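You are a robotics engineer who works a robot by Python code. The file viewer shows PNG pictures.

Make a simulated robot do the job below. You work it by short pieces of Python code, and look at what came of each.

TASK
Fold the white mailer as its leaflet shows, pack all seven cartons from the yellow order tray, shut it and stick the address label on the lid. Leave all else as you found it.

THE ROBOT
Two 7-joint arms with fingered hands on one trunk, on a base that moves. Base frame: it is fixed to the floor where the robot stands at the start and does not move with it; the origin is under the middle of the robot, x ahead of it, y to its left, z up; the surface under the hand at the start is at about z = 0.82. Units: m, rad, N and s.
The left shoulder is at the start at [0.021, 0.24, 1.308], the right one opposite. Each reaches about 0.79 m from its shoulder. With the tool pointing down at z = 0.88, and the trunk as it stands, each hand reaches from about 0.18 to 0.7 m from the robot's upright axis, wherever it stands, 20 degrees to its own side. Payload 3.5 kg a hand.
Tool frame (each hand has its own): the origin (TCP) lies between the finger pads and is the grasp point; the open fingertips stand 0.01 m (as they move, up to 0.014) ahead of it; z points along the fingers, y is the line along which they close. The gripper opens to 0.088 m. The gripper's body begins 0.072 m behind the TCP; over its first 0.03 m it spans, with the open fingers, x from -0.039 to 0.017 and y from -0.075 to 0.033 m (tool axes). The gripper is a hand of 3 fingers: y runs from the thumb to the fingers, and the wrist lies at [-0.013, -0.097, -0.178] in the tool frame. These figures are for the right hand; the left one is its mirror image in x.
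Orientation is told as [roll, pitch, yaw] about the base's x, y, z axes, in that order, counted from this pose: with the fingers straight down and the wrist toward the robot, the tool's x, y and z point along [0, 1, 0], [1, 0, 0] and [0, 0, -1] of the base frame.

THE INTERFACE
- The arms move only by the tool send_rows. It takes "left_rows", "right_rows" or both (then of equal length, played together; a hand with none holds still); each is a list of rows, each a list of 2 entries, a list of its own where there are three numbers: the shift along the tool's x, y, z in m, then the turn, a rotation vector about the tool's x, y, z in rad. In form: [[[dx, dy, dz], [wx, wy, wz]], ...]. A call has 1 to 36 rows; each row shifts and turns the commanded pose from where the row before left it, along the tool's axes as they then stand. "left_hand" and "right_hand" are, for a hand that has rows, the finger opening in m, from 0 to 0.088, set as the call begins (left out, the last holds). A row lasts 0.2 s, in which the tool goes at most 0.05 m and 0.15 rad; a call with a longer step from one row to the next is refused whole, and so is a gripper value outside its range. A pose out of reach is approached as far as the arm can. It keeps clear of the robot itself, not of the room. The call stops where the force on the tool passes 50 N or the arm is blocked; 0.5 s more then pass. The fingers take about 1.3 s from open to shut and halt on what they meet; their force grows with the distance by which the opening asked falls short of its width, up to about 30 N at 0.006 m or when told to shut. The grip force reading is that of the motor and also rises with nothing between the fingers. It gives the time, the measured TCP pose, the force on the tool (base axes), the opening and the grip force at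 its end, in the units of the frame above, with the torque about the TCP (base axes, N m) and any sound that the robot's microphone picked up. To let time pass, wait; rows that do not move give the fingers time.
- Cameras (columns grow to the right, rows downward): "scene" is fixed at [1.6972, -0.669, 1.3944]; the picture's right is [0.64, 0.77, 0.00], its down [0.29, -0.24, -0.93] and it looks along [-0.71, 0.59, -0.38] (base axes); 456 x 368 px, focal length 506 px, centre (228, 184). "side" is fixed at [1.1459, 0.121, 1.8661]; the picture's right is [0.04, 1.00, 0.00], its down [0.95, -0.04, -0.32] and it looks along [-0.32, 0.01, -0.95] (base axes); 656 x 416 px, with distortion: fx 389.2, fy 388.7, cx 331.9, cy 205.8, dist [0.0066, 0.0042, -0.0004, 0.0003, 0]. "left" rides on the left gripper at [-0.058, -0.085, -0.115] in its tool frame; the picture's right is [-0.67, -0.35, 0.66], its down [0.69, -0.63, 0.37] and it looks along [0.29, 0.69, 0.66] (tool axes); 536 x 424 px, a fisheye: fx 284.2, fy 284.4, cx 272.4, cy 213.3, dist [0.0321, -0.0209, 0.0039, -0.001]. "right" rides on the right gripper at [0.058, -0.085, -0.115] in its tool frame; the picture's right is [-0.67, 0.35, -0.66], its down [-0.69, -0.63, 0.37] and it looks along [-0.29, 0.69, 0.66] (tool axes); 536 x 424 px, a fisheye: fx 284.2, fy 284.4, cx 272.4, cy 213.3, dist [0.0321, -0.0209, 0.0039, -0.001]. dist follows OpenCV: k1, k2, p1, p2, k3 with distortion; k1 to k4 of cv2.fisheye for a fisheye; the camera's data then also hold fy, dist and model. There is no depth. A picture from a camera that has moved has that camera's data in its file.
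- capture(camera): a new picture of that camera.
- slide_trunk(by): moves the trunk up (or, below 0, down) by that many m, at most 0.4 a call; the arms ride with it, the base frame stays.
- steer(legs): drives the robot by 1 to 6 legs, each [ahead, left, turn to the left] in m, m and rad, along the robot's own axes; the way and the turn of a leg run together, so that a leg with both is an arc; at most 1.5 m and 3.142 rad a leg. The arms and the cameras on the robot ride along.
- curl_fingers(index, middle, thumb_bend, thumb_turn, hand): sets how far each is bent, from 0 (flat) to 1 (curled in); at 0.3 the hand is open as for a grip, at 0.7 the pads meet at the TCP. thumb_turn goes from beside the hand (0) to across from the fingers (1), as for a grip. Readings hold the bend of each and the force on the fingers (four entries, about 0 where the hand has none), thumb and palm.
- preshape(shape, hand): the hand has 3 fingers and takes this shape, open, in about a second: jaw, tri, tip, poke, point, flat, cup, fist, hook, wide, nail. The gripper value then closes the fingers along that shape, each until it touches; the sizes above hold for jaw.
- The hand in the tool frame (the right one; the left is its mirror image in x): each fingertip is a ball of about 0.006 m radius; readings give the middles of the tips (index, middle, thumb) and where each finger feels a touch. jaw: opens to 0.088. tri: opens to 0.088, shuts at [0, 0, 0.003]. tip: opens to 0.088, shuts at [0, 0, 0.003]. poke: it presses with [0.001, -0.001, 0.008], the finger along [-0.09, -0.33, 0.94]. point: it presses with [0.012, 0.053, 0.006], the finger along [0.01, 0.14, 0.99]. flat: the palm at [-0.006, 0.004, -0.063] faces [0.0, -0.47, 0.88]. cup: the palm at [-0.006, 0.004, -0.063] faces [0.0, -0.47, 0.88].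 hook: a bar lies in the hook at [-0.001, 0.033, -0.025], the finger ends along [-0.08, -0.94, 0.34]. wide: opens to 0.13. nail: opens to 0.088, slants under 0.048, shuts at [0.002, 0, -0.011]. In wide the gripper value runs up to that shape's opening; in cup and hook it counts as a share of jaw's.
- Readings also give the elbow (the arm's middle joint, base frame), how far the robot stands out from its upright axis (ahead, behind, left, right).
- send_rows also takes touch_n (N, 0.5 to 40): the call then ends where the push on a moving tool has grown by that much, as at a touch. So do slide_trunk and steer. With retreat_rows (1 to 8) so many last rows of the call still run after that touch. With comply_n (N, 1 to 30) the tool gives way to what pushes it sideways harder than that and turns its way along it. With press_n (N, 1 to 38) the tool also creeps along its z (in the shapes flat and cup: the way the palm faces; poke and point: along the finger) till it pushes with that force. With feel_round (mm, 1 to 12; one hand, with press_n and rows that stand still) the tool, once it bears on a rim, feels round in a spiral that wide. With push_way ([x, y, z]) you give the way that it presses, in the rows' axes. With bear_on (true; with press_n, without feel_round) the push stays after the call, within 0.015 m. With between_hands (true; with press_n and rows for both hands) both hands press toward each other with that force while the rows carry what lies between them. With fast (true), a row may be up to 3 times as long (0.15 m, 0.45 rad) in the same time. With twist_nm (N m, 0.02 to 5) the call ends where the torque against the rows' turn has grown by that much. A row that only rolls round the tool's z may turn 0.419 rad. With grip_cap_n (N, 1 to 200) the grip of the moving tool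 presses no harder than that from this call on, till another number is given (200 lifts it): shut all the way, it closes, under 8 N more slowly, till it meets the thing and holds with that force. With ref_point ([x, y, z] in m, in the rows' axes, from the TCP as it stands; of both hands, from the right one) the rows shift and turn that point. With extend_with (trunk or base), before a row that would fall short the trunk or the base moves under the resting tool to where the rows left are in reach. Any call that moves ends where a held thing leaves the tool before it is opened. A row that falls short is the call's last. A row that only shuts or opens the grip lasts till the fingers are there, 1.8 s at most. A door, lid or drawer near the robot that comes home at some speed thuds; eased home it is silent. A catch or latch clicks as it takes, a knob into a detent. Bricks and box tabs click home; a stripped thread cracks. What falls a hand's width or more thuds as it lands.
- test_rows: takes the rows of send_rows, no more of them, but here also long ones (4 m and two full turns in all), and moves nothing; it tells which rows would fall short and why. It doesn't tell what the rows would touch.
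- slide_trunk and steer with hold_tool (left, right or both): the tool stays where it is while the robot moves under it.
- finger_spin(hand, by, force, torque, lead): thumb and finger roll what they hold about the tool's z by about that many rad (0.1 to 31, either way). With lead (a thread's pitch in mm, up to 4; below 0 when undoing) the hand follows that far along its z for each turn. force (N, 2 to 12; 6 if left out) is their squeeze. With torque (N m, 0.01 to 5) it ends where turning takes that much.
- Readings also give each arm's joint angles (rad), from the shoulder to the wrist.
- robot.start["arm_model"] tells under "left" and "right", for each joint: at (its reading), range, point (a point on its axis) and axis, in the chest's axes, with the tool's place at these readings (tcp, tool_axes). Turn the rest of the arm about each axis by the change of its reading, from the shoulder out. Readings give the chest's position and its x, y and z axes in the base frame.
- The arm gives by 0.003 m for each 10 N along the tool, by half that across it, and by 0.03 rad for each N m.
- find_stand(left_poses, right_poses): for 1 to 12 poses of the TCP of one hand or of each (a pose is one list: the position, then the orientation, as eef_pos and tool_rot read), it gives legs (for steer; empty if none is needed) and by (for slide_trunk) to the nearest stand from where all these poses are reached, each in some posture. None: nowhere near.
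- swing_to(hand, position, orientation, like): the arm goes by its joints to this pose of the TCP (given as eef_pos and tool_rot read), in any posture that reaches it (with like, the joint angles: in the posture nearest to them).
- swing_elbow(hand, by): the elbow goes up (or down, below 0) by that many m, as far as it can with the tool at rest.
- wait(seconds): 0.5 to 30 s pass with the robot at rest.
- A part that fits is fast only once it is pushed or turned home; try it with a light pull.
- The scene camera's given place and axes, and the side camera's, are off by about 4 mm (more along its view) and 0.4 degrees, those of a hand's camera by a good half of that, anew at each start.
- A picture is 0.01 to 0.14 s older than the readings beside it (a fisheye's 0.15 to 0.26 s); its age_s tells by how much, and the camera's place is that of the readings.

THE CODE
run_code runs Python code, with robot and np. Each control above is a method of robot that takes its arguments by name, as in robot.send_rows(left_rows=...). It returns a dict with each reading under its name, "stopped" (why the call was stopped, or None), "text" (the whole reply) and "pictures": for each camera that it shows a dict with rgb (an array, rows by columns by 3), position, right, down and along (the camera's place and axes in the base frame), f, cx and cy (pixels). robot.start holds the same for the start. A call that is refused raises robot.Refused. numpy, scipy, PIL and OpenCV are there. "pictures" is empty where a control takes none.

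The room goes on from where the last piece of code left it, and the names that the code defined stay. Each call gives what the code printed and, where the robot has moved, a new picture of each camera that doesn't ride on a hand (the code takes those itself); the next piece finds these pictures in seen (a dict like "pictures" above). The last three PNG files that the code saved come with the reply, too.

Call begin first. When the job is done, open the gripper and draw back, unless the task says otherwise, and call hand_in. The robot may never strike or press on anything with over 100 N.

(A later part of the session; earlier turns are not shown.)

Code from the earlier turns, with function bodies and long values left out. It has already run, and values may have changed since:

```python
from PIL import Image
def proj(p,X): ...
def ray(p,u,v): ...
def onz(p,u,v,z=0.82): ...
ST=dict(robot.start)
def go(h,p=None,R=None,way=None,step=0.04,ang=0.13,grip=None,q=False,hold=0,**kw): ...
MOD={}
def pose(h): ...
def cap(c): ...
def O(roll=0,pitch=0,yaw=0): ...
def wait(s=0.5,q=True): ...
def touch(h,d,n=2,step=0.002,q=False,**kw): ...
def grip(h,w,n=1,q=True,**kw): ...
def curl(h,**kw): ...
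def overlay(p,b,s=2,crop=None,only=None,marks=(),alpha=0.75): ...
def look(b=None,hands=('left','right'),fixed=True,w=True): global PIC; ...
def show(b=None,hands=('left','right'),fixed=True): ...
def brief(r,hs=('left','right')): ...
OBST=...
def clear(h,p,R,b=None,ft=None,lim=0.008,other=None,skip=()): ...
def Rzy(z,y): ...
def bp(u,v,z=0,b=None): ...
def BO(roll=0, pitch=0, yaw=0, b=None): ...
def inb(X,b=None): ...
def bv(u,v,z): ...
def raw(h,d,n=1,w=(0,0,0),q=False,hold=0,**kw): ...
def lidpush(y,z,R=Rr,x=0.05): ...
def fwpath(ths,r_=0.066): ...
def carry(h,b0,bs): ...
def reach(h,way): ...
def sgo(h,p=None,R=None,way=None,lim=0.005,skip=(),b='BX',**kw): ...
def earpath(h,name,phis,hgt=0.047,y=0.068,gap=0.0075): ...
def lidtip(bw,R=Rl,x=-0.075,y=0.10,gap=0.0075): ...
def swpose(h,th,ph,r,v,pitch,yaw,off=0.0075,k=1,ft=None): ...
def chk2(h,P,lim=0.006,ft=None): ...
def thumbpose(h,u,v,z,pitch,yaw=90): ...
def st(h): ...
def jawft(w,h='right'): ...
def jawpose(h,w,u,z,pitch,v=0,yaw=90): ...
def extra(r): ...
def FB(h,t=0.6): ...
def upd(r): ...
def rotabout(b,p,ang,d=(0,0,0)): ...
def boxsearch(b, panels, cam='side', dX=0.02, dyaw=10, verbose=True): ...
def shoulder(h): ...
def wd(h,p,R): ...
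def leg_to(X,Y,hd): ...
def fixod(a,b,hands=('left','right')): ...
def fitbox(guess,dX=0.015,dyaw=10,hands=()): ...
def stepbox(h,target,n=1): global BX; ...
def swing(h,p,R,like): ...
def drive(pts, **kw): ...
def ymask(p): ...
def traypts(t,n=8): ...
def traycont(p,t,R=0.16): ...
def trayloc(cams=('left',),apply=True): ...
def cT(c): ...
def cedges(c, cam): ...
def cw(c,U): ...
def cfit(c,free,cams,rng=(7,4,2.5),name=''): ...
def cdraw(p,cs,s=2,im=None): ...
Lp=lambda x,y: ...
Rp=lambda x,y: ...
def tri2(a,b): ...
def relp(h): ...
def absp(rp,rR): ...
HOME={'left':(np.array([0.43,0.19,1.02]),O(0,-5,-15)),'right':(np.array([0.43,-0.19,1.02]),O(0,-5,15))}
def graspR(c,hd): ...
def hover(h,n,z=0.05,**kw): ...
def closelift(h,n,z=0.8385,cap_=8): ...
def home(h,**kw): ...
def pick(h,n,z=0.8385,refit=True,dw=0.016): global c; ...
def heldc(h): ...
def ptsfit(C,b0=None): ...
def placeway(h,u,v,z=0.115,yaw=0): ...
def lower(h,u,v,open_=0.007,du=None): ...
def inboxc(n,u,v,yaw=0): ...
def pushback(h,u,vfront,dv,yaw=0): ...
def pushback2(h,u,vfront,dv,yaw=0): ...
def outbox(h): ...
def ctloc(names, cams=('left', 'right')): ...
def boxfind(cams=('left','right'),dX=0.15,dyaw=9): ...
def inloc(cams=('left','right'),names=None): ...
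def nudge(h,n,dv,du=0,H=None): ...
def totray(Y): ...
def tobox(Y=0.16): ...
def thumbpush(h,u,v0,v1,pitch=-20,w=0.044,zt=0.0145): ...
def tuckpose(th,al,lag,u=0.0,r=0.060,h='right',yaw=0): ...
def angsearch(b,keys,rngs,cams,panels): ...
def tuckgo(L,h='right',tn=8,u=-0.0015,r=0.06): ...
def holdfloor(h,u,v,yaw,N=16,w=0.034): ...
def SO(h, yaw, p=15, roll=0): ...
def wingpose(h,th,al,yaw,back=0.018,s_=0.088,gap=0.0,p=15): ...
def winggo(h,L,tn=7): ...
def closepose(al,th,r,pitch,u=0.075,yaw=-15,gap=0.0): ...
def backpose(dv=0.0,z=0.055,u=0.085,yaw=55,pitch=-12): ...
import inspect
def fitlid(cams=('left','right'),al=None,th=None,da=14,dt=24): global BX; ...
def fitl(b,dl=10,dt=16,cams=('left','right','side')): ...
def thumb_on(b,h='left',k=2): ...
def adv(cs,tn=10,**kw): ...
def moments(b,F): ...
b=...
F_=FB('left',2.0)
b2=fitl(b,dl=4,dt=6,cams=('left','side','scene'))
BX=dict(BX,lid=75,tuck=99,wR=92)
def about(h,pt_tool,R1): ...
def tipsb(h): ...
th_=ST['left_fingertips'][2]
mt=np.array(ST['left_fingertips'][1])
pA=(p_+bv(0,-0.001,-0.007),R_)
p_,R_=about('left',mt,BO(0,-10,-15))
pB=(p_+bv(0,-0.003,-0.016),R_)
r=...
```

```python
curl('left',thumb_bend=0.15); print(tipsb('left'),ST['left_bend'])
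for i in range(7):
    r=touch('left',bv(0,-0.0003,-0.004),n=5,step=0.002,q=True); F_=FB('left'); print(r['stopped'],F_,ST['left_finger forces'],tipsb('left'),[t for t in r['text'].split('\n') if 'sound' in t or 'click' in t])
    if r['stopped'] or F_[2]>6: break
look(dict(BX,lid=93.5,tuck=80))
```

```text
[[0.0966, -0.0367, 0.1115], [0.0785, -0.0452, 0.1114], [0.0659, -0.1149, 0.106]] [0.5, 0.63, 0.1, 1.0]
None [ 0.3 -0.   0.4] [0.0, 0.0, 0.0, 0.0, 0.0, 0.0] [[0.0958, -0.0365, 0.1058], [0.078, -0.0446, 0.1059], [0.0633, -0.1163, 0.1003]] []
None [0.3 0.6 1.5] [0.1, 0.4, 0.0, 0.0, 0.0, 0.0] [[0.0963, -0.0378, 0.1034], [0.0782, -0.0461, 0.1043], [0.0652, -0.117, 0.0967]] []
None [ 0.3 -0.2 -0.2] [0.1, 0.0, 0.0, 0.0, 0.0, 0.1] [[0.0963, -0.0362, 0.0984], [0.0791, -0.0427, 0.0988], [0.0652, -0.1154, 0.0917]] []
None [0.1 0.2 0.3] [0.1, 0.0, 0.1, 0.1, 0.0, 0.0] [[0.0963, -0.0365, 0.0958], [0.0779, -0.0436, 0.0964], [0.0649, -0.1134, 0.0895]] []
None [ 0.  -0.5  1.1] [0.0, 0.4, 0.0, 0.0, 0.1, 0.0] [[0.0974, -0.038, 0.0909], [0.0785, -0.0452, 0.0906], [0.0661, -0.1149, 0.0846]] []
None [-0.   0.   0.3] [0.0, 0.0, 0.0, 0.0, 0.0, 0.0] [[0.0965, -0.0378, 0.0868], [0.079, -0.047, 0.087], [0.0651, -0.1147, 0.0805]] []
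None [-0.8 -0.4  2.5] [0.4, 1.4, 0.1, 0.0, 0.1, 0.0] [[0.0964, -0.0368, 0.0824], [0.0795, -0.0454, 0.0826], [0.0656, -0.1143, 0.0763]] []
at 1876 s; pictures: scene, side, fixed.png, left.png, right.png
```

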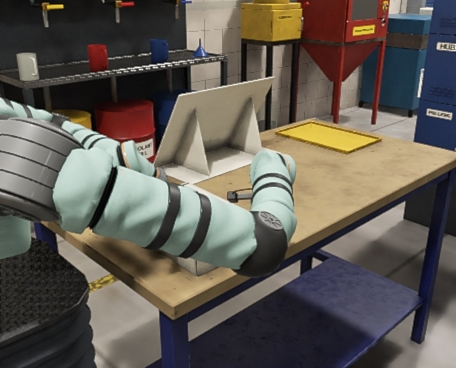

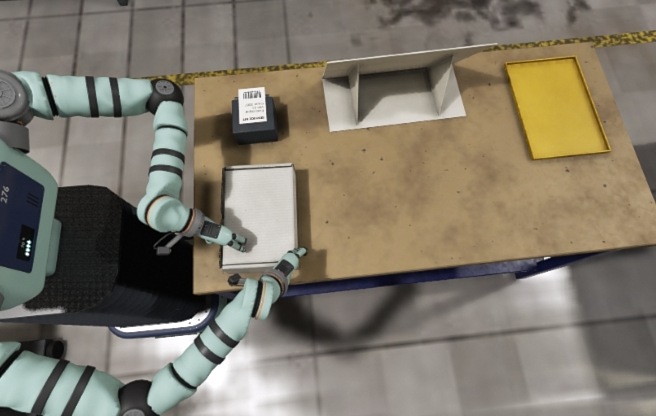

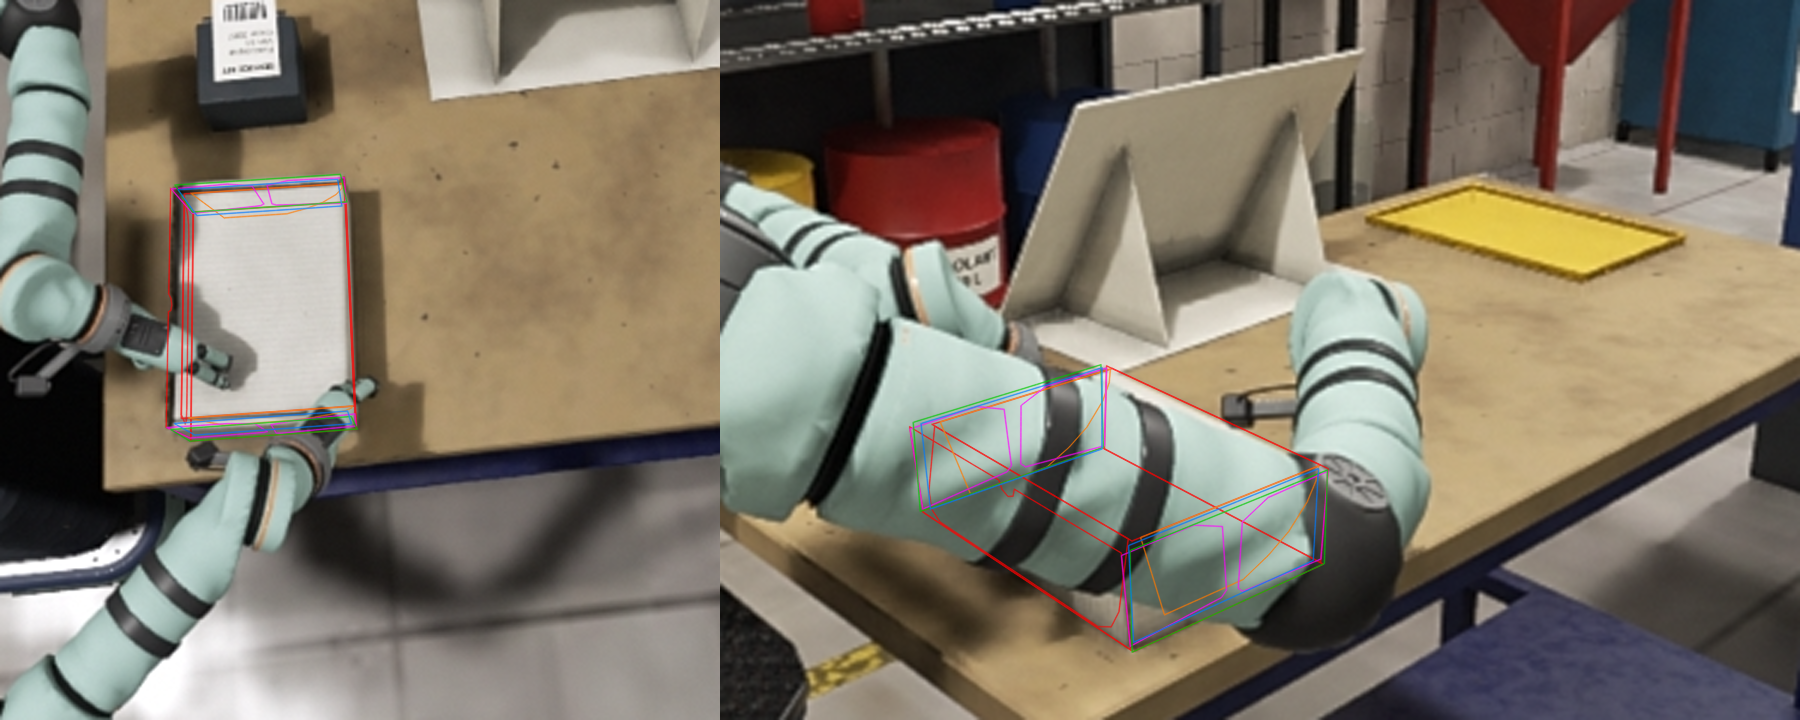

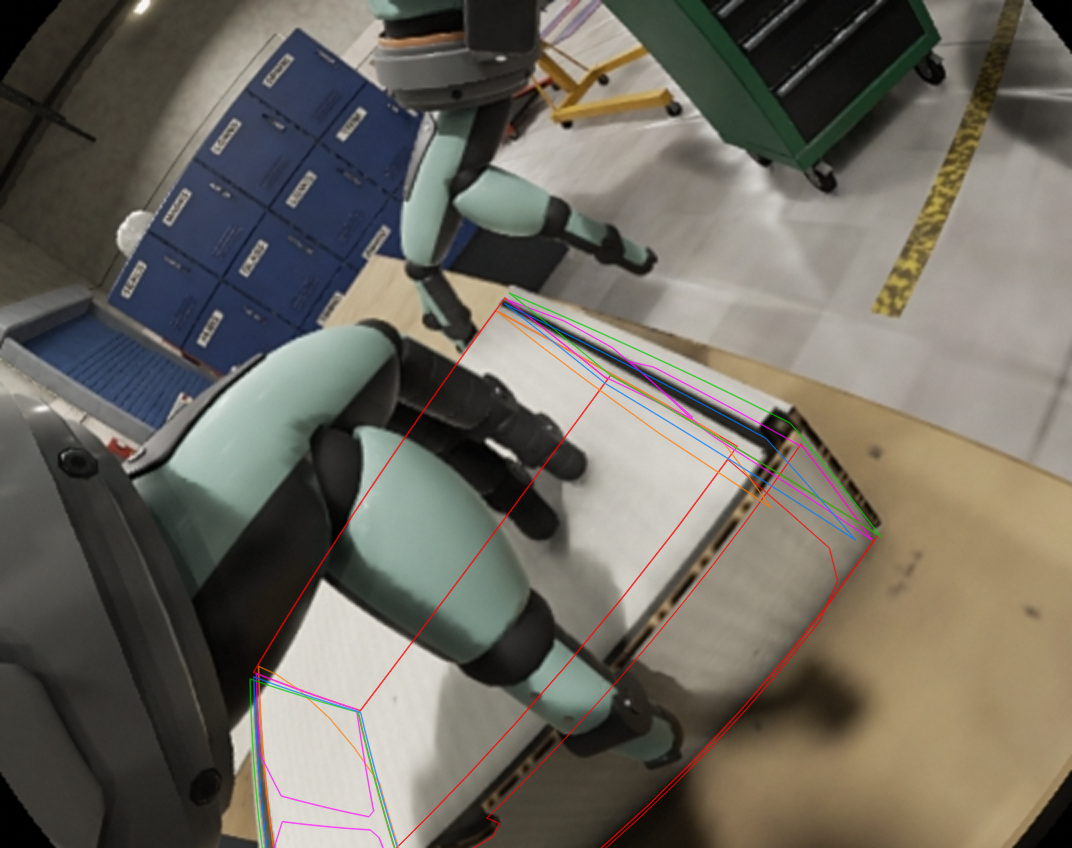

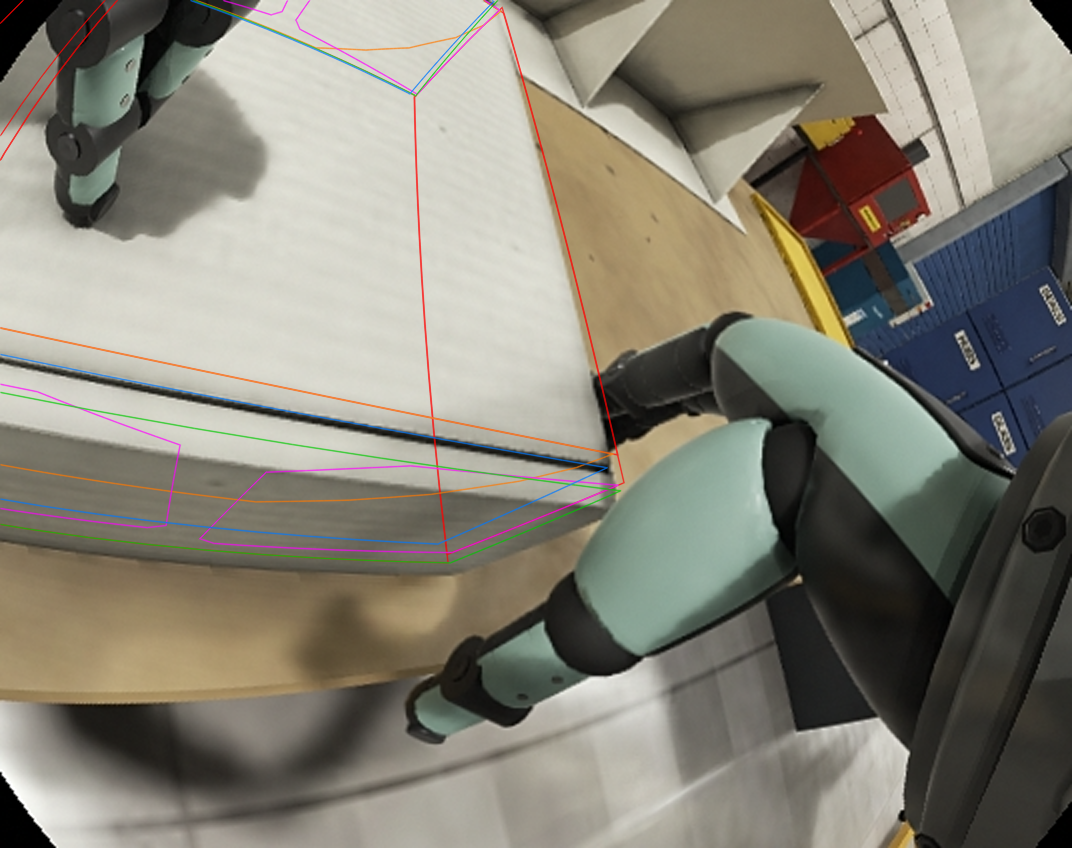

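```python
r=touch('left',bv(0,0,-0.002),n=3,step=0.001,q=True); print(r['stopped'],FB('left',2.0),ST['left_finger forces'],tipsb('left'))
BX=dict(BX,lid=95.0,tuck=82,wR=90,wL=90)
raw('left',bv(0,0,0.012),4,q=True); print(FB('left'),tipsb('left'))
raw('left',bv(0,-0.01,0.05),4,q=True)
raw('right',bv(0,0.012,0.0),3,q=True); raw('right',bv(0.04,0.005,0.05),4,q=True)
look(BX)
```

```text
stopped in row 2 (left hand): the force on the tool changed by as much as was asked; the commanded pose now lies on the row's line, as far along as the tool got [ 0.1 -0.1  0.3] [0.1, 0.1, 0.1, 0.0, 0.0, 0.0] [[0.0995, -0.0357, 0.0837], [0.0807, -0.0472, 0.0842], [0.0666, -0.1151, 0.077]]
[ 0.2  0.2 -0.3] [[0.0985, -0.035, 0.0951], [0.0797, -0.0465, 0.0956], [0.0656, -0.1145, 0.0884]]
at 1885 s; pictures: scene, side, fixed.png, left.png, right.png
```

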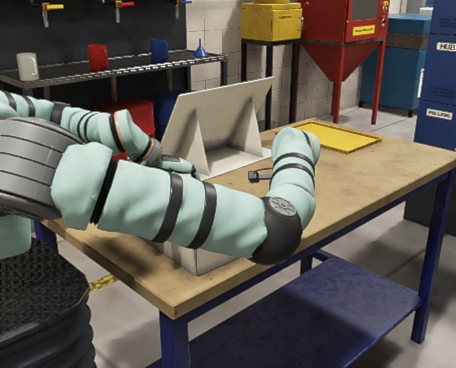

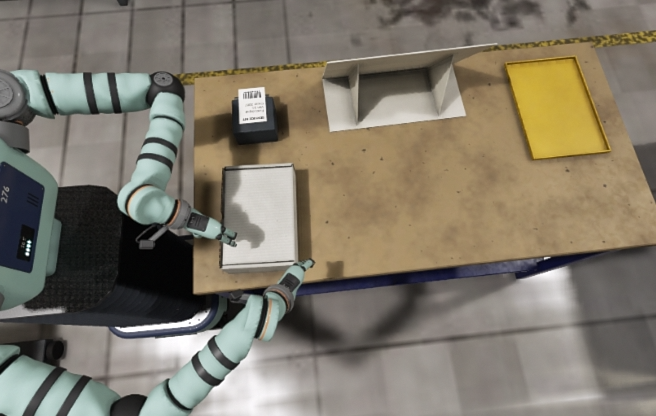

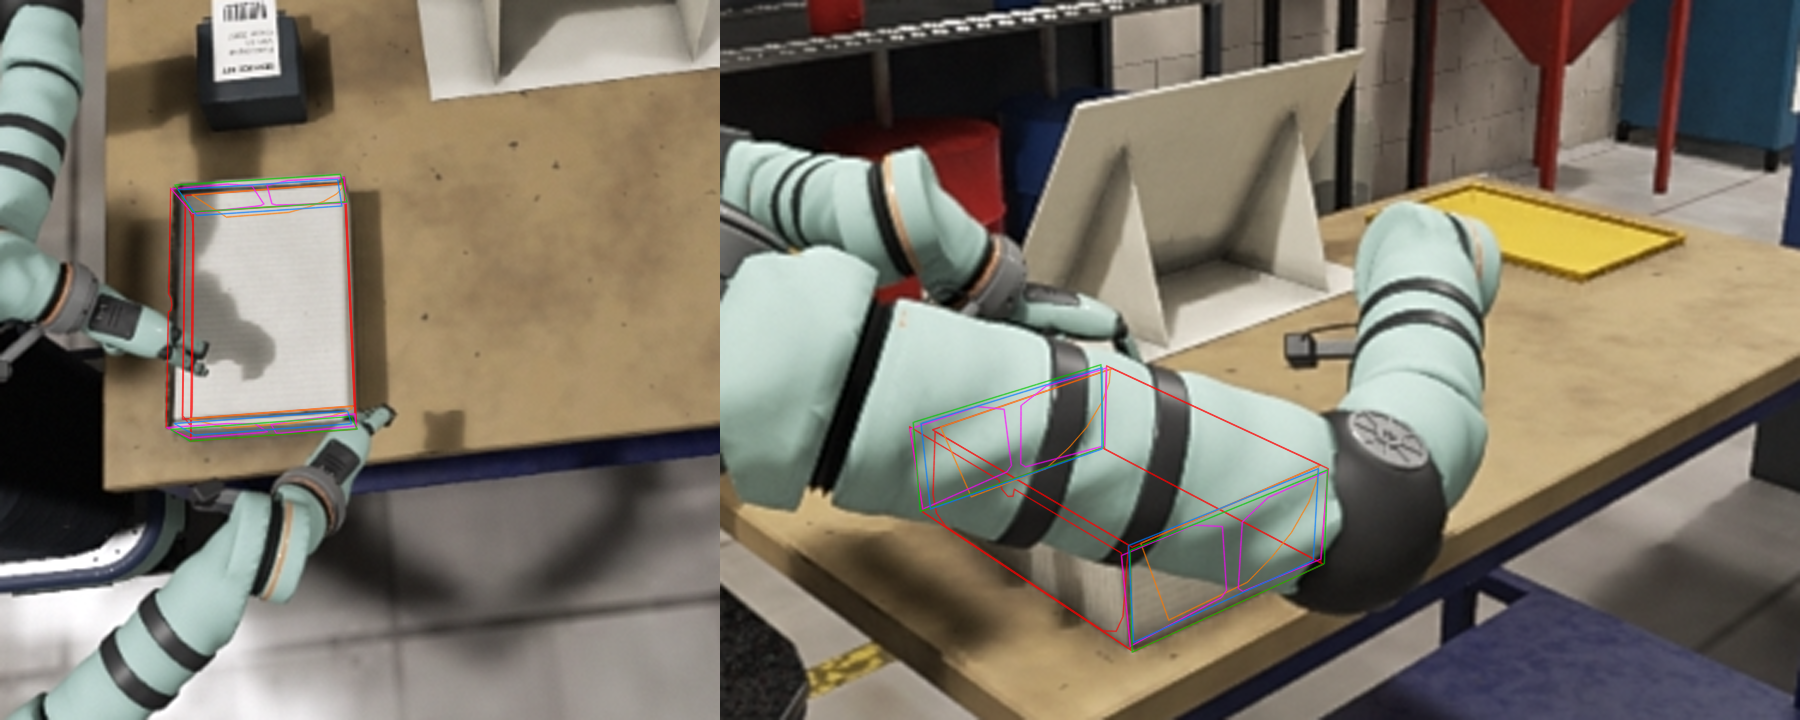

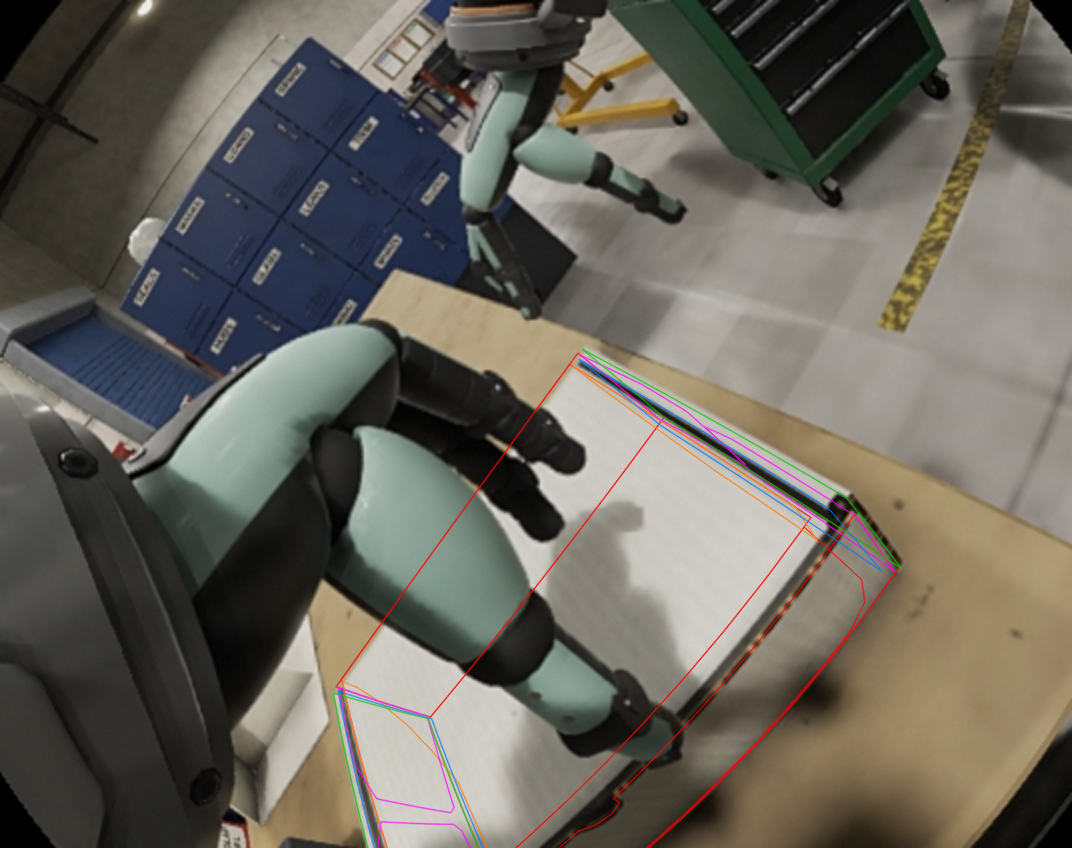

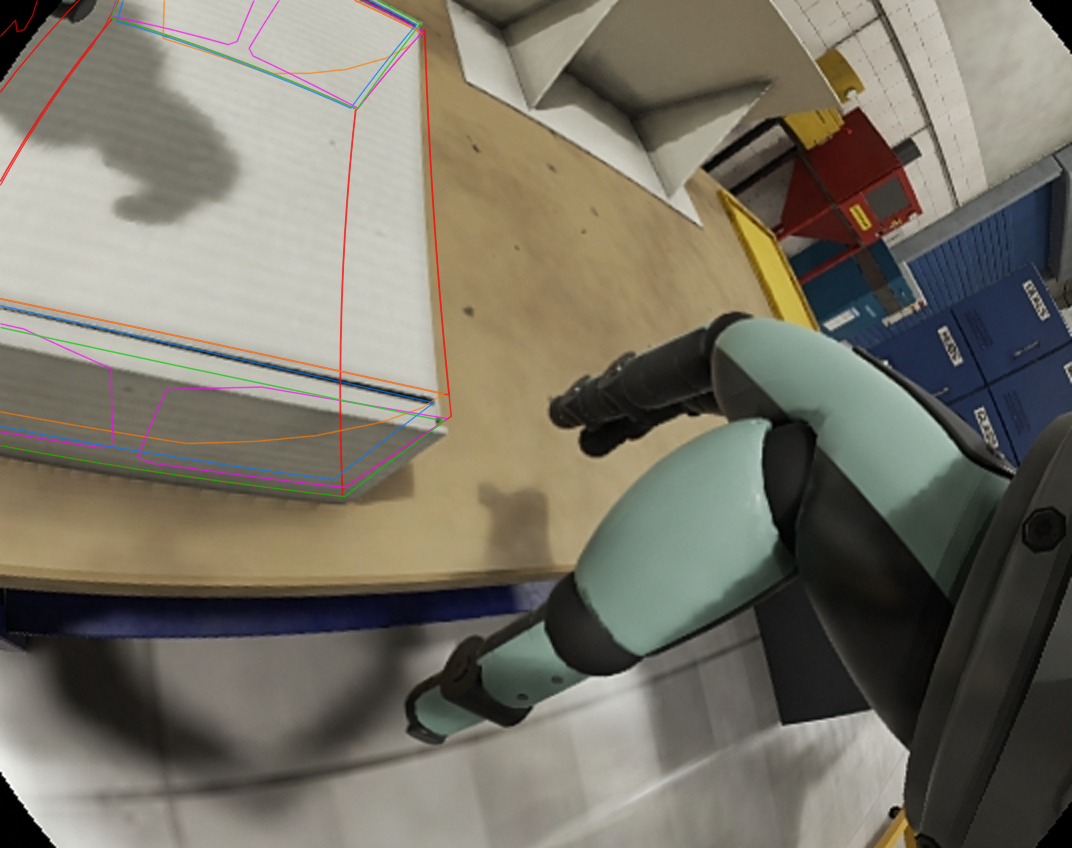

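```python
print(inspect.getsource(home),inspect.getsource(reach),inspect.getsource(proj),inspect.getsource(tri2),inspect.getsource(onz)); print(OBST,HOME); print(shoulder('left'),shoulder('right'))
raw('right',bv(0.01,0,0.06),3,q=True)
grip('right',0.03); home('right')
raw('left',bv(0,0,0.05),3,q=True); grip('left',0.03)
sgo('left',np.array([0.15,0.47,1.03]),O(0,-5,0))
look(None)
```

```text
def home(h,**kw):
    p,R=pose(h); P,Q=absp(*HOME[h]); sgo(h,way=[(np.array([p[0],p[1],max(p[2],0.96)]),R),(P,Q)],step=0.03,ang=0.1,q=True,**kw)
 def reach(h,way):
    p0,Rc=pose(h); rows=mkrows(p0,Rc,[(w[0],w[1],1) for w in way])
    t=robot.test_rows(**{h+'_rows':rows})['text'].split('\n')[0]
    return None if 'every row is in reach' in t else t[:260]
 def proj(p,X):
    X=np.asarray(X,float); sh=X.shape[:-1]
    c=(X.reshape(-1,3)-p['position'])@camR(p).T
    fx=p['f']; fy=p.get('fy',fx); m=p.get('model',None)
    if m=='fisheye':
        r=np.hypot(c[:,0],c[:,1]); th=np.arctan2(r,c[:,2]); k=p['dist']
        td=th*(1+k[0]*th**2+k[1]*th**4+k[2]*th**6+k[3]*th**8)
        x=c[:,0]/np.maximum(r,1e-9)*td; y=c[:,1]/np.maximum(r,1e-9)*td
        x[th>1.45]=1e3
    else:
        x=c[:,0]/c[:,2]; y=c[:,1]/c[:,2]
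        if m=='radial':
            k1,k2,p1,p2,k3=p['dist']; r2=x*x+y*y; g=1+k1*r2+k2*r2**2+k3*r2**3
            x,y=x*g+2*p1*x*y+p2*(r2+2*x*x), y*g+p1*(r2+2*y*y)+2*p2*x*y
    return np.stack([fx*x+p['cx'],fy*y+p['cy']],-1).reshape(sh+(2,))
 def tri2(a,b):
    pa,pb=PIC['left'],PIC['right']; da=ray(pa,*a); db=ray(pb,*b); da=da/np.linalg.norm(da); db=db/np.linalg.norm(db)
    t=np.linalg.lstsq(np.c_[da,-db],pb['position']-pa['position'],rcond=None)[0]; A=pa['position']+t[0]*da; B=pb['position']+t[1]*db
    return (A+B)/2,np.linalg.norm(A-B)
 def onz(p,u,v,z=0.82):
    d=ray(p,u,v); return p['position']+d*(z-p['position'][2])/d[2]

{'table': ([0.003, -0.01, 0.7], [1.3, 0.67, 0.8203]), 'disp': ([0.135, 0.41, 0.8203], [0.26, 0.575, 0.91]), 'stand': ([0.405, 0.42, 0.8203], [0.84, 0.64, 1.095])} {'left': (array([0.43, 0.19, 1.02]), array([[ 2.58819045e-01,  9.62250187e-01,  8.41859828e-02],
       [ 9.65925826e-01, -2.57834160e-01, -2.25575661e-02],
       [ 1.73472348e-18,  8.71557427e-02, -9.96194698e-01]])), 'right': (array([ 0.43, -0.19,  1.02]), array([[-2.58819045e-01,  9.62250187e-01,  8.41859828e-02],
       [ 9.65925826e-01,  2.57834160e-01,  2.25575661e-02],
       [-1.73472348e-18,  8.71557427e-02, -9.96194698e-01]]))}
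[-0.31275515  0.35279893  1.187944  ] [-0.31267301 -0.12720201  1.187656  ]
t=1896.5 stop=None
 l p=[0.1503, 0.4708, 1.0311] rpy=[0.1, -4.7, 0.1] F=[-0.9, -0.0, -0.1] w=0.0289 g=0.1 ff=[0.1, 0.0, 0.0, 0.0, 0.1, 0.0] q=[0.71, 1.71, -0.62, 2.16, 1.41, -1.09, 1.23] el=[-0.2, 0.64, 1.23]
at 1897 s; pictures: scene, side, fixed.png, left.png, right.png
```

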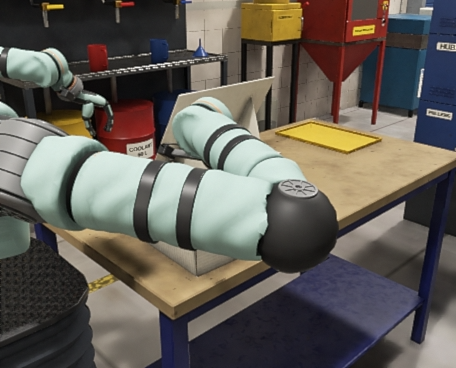

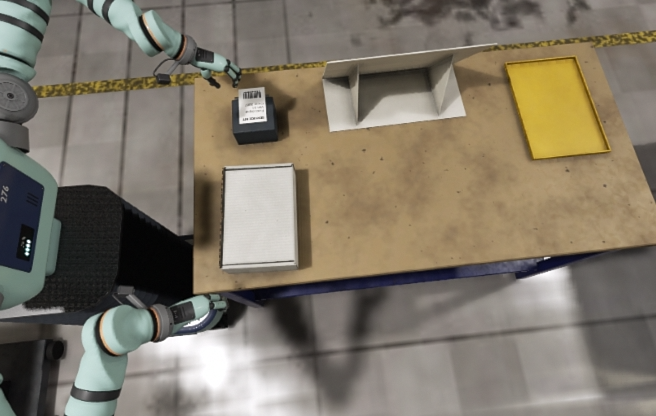

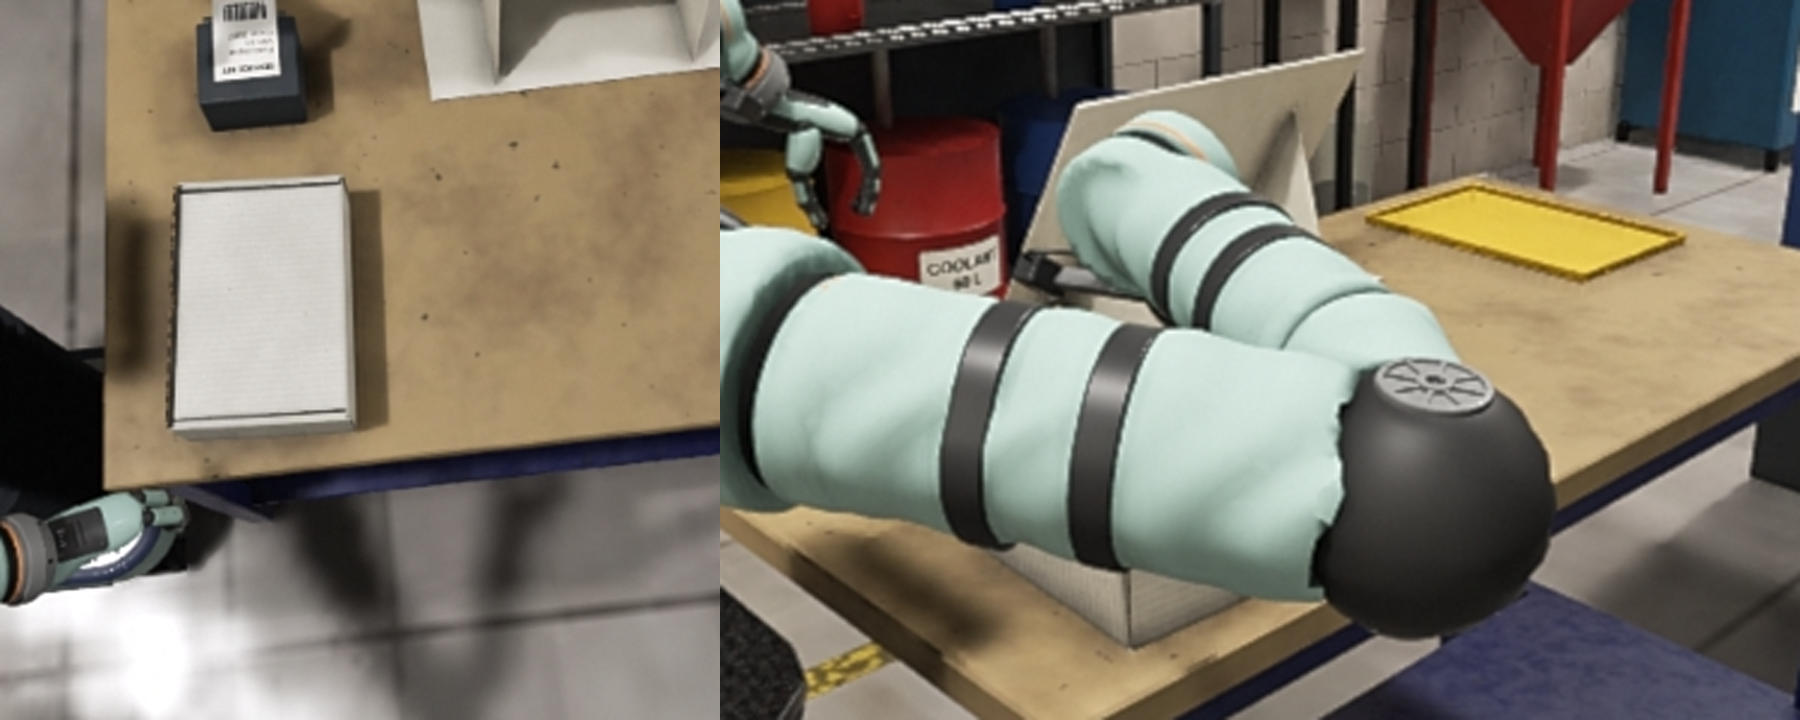

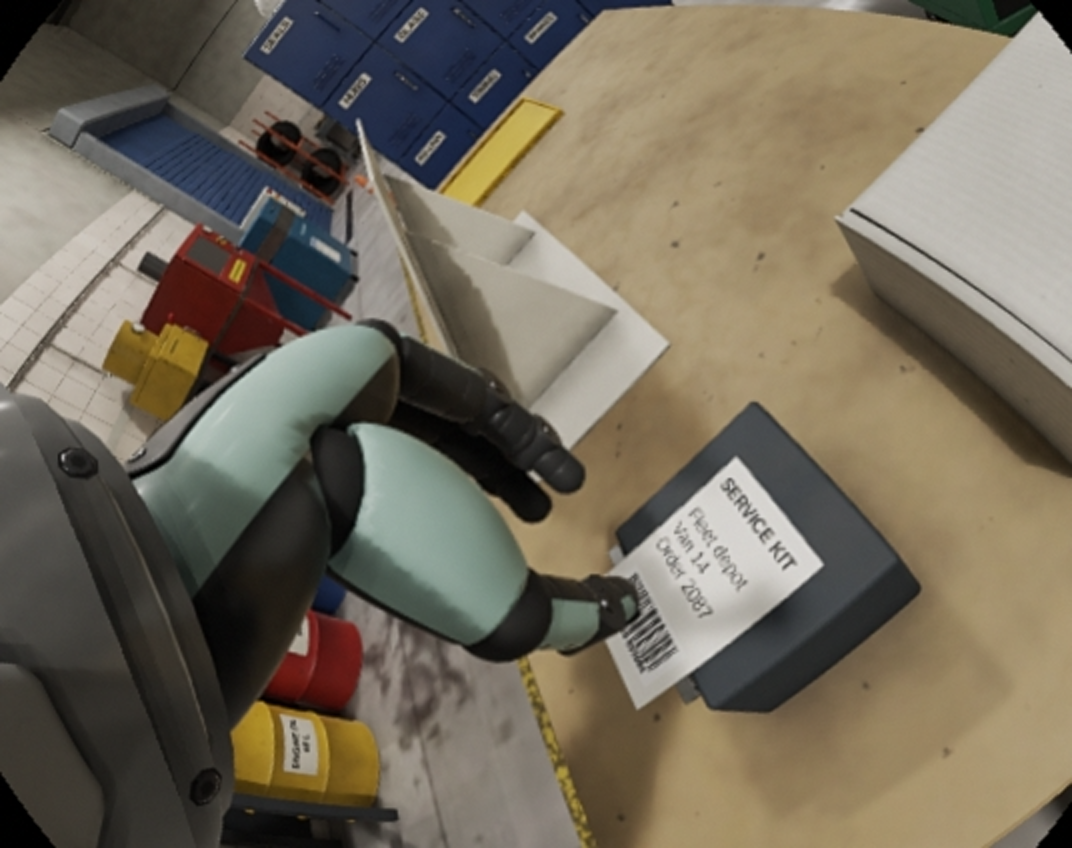

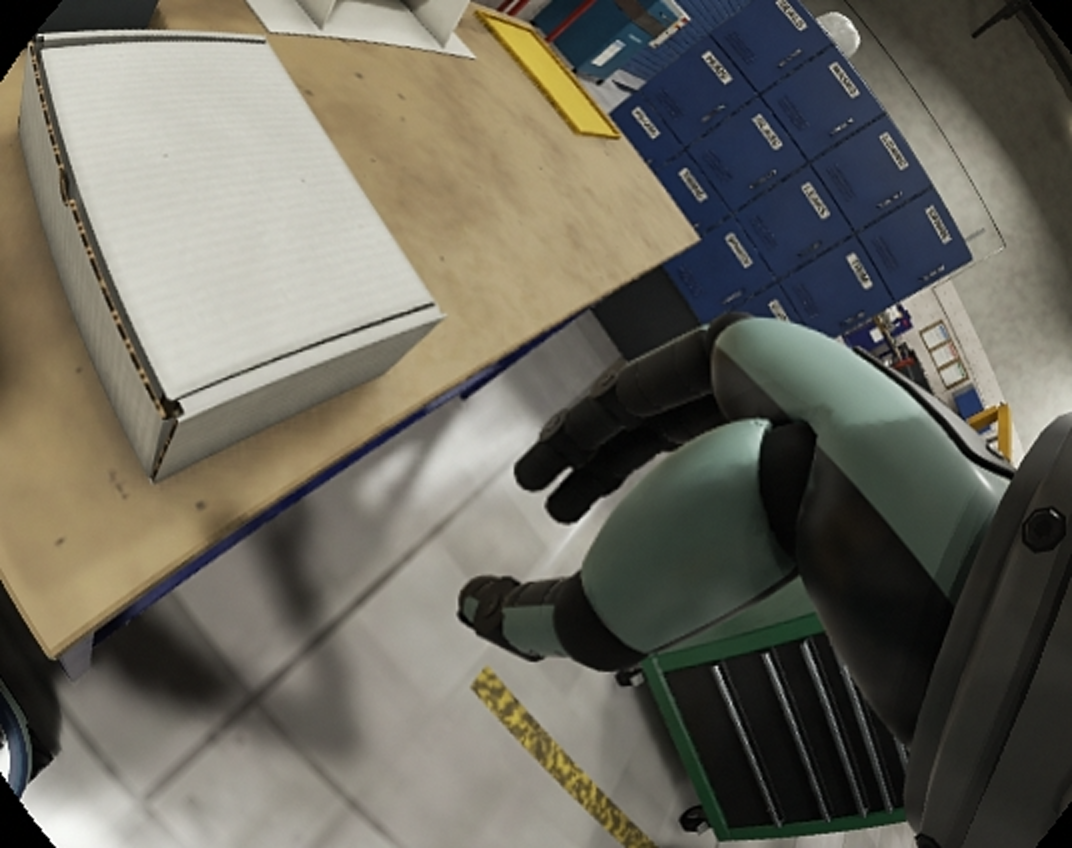

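```python
LV=[PIC['left']]; LS=PIC['side']
def lshot(p,R,name):
    sgo('left',np.array(p),R,step=0.03,ang=0.1,q=True); wait(0.6); P_=cap('left'); LV.append(P_); Image.fromarray(overlay(P_,None,2)).save(name)
lshot([0.20,0.64,0.99],O(0,-15,-25),'v1.png')
print(wd('left',*pose('left')))
lshot([0.15,0.65,0.94],O(0,-45,-15),'v2.png')
print(wd('left',*pose('left')))
brief(wait(0.5),('left',))
```

```text
0.533
0.493
t=1902.5 stop=None
 l p=[0.15, 0.6496, 0.9399] rpy=[0.6, -45.0, -15.7] F=[-1.8, 0.4, -0.2] w=0.0289 g=0.0 ff=[0.1, 0.0, 0.1, 0.0, 0.0, 0.2] q=[-0.13, 0.94, 0.34, 1.49, 2.45, -0.68, -1.19] el=[-0.3, 0.6, 1.02]
at 1903 s; pictures: scene, side, v1.png, v2.png
```

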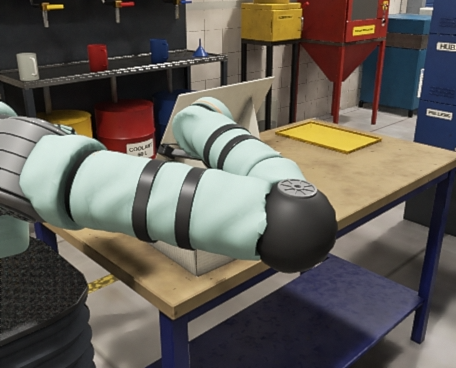

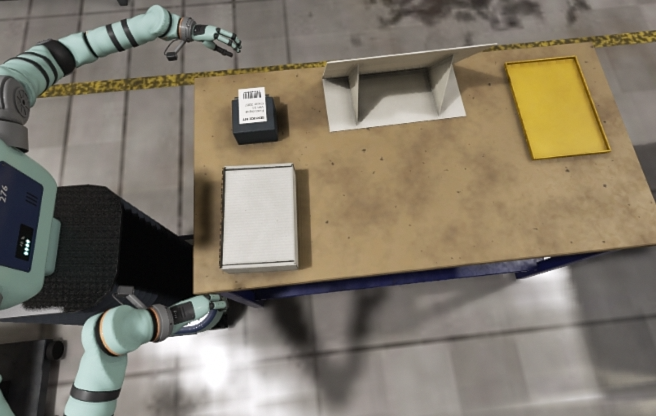

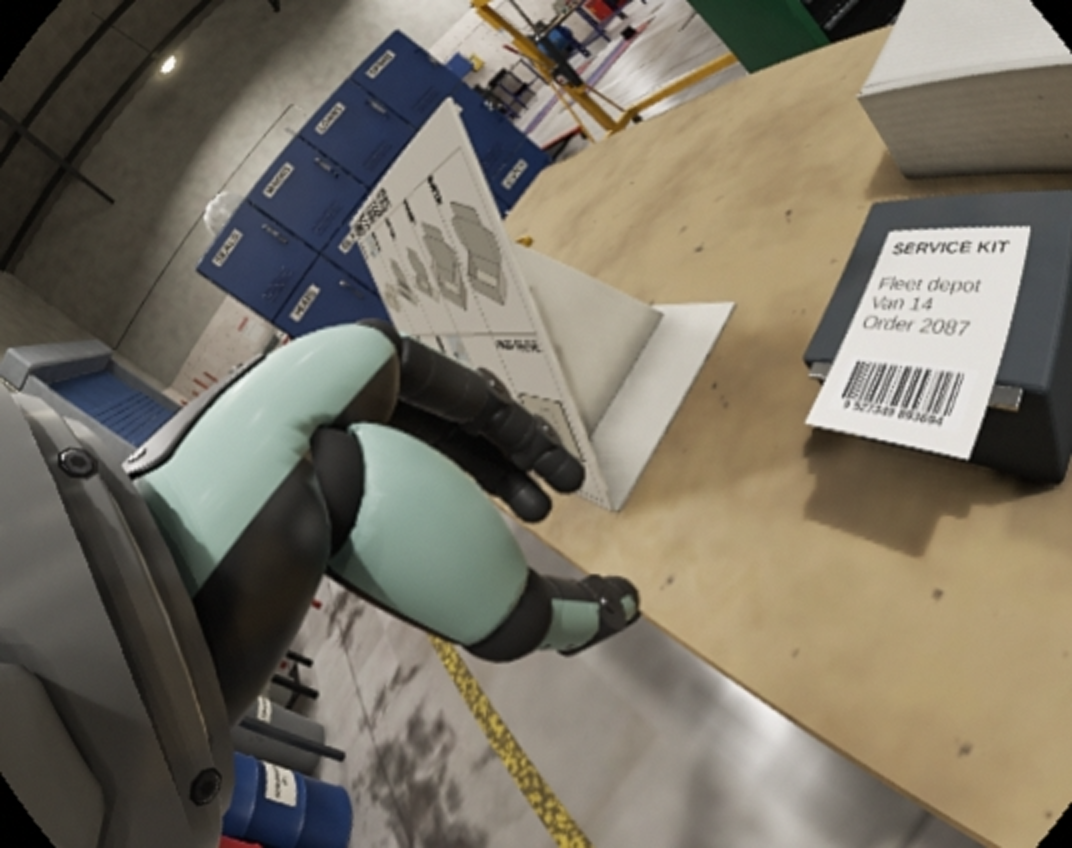

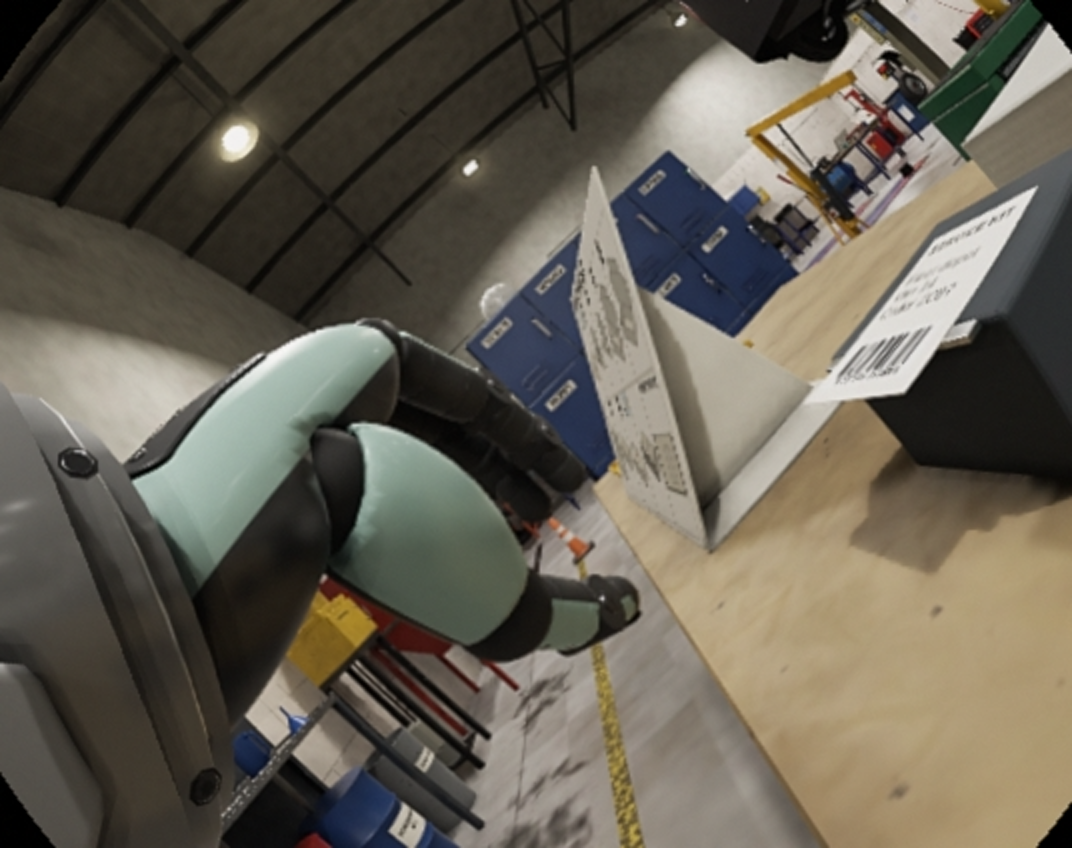

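```python
def triN(obs):
    A=np.zeros((3,3)); y=np.zeros(3); rs=[]
    for P_,(u,v) in obs:
        d=ray(P_,(u+0.5)/2-0.5,(v+0.5)/2-0.5); d=d/np.linalg.norm(d); M=np.eye(3)-np.outer(d,d); A+=M; y+=M@P_['position']; rs.append((M,P_['position']))
    X=np.linalg.solve(A,y); return X,[round(float(np.linalg.norm(M@(X-o)))*1000,1) for M,o in rs]
LO={'TL':[(735,457),(889,231),(933,240)],'TR':[(822,565),(1030,227),(1037,187)],'BR':[(638,708),(970,457),(906,393)],'BL':[None,(807,424),(806,403)],
    'barR':[(688,702),(1019,409),(972,337)],'dFL':[(616,532),(806,360),(832,360)],'dFR':[(712,708),(1046,388),(1003,319)],'dBL':[(753,402),(873,203),(936,226)]}
LC={}
for k,v in LO.items():
    LC[k],e=triN([(P_,q) for P_,q in zip(LV,v) if q]); print(k,np.round(LC[k],4),e)
for a,b_ in [('TL','TR'),('BL','BR'),('TL','BL'),('TR','BR')]:
    d=LC[b_]-LC[a]; print(a,b_,np.round(np.linalg.norm(d),4),np.round(np.degrees(np.arctan2(d[1],d[0])),1))
Image.fromarray(np.hstack([overlay(LV[1],None,5,(380,90,536,260)),overlay(LV[2],None,5,(380,70,536,240))])).save('z.png')
```

```text
TL [0.2302 0.439  0.8978] [0.8, 0.6, 1.3]
TR [0.1543 0.4381 0.8972] [0.9, 0.6, 1.3]
BR [0.1532 0.5509 0.8965] [1.0, 0.2, 1.1]
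BL [0.2295 0.5512 0.8958] [1.3, 1.3]
barR [0.1416 0.5265 0.8943] [1.1, 0.6, 1.5]
dFL [0.2489 0.519  0.8944] [0.7, 0.5, 0.8]
dFR [0.1332 0.5172 0.8934] [0.9, 1.1, 1.2]
dBL [0.2504 0.4129 0.8952] [0.6, 0.6, 1.0]
TL TR 0.0759 -179.3
BL BR 0.0763 -179.8
TL BL 0.1122 90.4
TR BR 0.1129 90.6
at 1903 s; pictures: z.png
```

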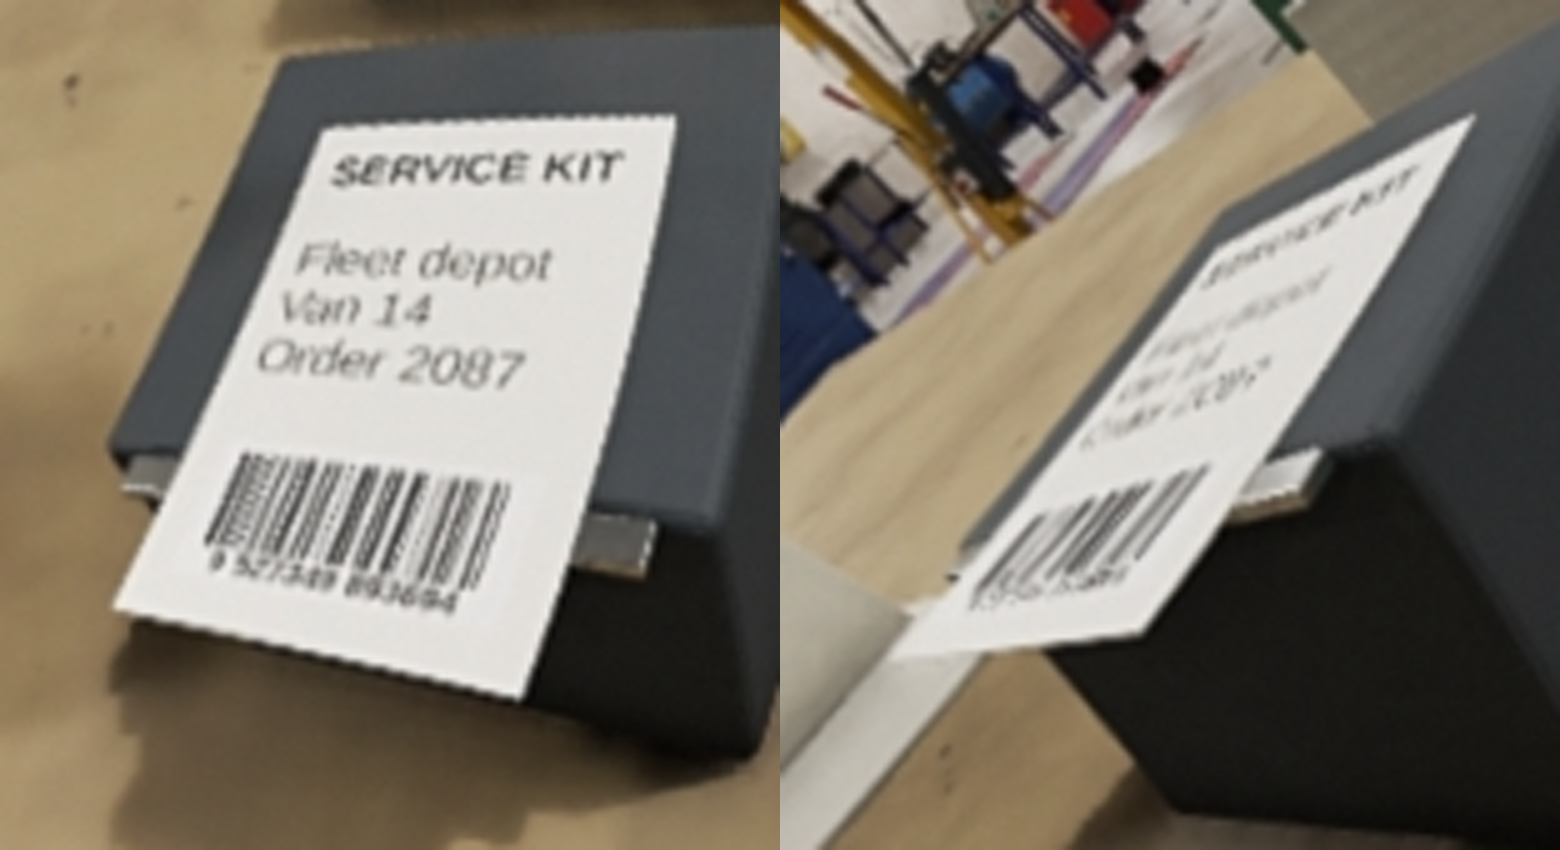

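```python
print([j['range'] for j in MOD['left']['joints']] if 'joints' in MOD['left'] else MOD['left'])
sgo('left',np.array([0.13,0.50,1.0]),O(0,-40,-20),step=0.03,ang=0.1); 
LP=np.array([0.1913,0.540,0.8965])
for dY in (0.25,0.35,0.45):
    for dz in (0,0.1,0.2):
        p_=LP+[0,-dY,dz]; R_=O(0,-70,-90)
        print(dY,dz,'wd',wd('left',p_,R_),reach('left',[(p_,R_)]))
```

```text
{'at': array([ 0.2899 , -0.08954, -0.01204,  2.28167,  0.79535, -2.43107,
        0.94038]), 'ax': array([[ 4.00001718e-04, -9.55404103e-01, -2.95301268e-01],
       [ 9.57877959e-01, -8.43980580e-02,  2.74493684e-01],
       [-2.65896050e-01,  1.01098498e-01,  9.58685759e-01],
       [-1.20200043e-01, -9.90200352e-01,  7.11000252e-02],
       [-5.51289752e-01,  6.99986987e-03, -8.34284491e-01],
       [-8.59114489e-01, -5.10508610e-01, -3.61006088e-02],
       [-6.15407250e-01,  2.00002356e-04,  7.88209285e-01]]), 'pt': array([[ 0.038 ,  0.1733,  0.0011],
       [ 0.0437,  0.2405,  0.0019],
       [ 0.0678,  0.2314, -0.0847],
       [ 0.1514,  0.2073, -0.2788],
       [ 0.2257,  0.2026, -0.2183],
       [ 0.3329,  0.2012, -0.0561],
       [ 0.3667,  0.2012, -0.0995]]), 'tcp': array([ 0.4328,  0.1885, -0.2323]), 'T': array([[ 2.57981437e-06,  9.99852083e-01,  1.71991750e-02],
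       [ 9.99999955e-01,  2.57981437e-06, -2.99970611e-04],
       [-2.99970611e-04,  1.71991750e-02, -9.99852038e-01]]), 'rg': array([[-1.15192,  2.96706],
       [-0.40143,  2.56563],
       [-2.56563,  2.56563],
       [ 0.03491,  2.51327],
       [-2.86234,  2.86234],
       [-2.86234,  2.86234],
       [-3.00197,  3.00197]])}
t=1904.2 stop=None
 l p=[0.1313, 0.4992, 1.0007] rpy=[-0.1, -40.1, -19.7] F=[-0.2, 0.6, 0.2] w=0.0289 g=0.0 ff=[0.0, 0.0, 0.1, 0.0, 0.1, 0.1] q=[-0.4, 1.44, 0.13, 2.08, 2.22, 0.06, -0.92] el=[-0.31, 0.65, 1.15]
0.25 0 wd 0.626 None
0.25 0.1 wd 0.581 None
0.25 0.2 wd 0.551 None
0.35 0 wd 0.612 None
0.35 0.1 wd 0.566 None
0.35 0.2 wd 0.535 None
0.45 0 wd 0.614 None
0.45 0.1 wd 0.568 None
0.45 0.2 wd 0.537 None
at 1904 s; pictures: scene, side
```

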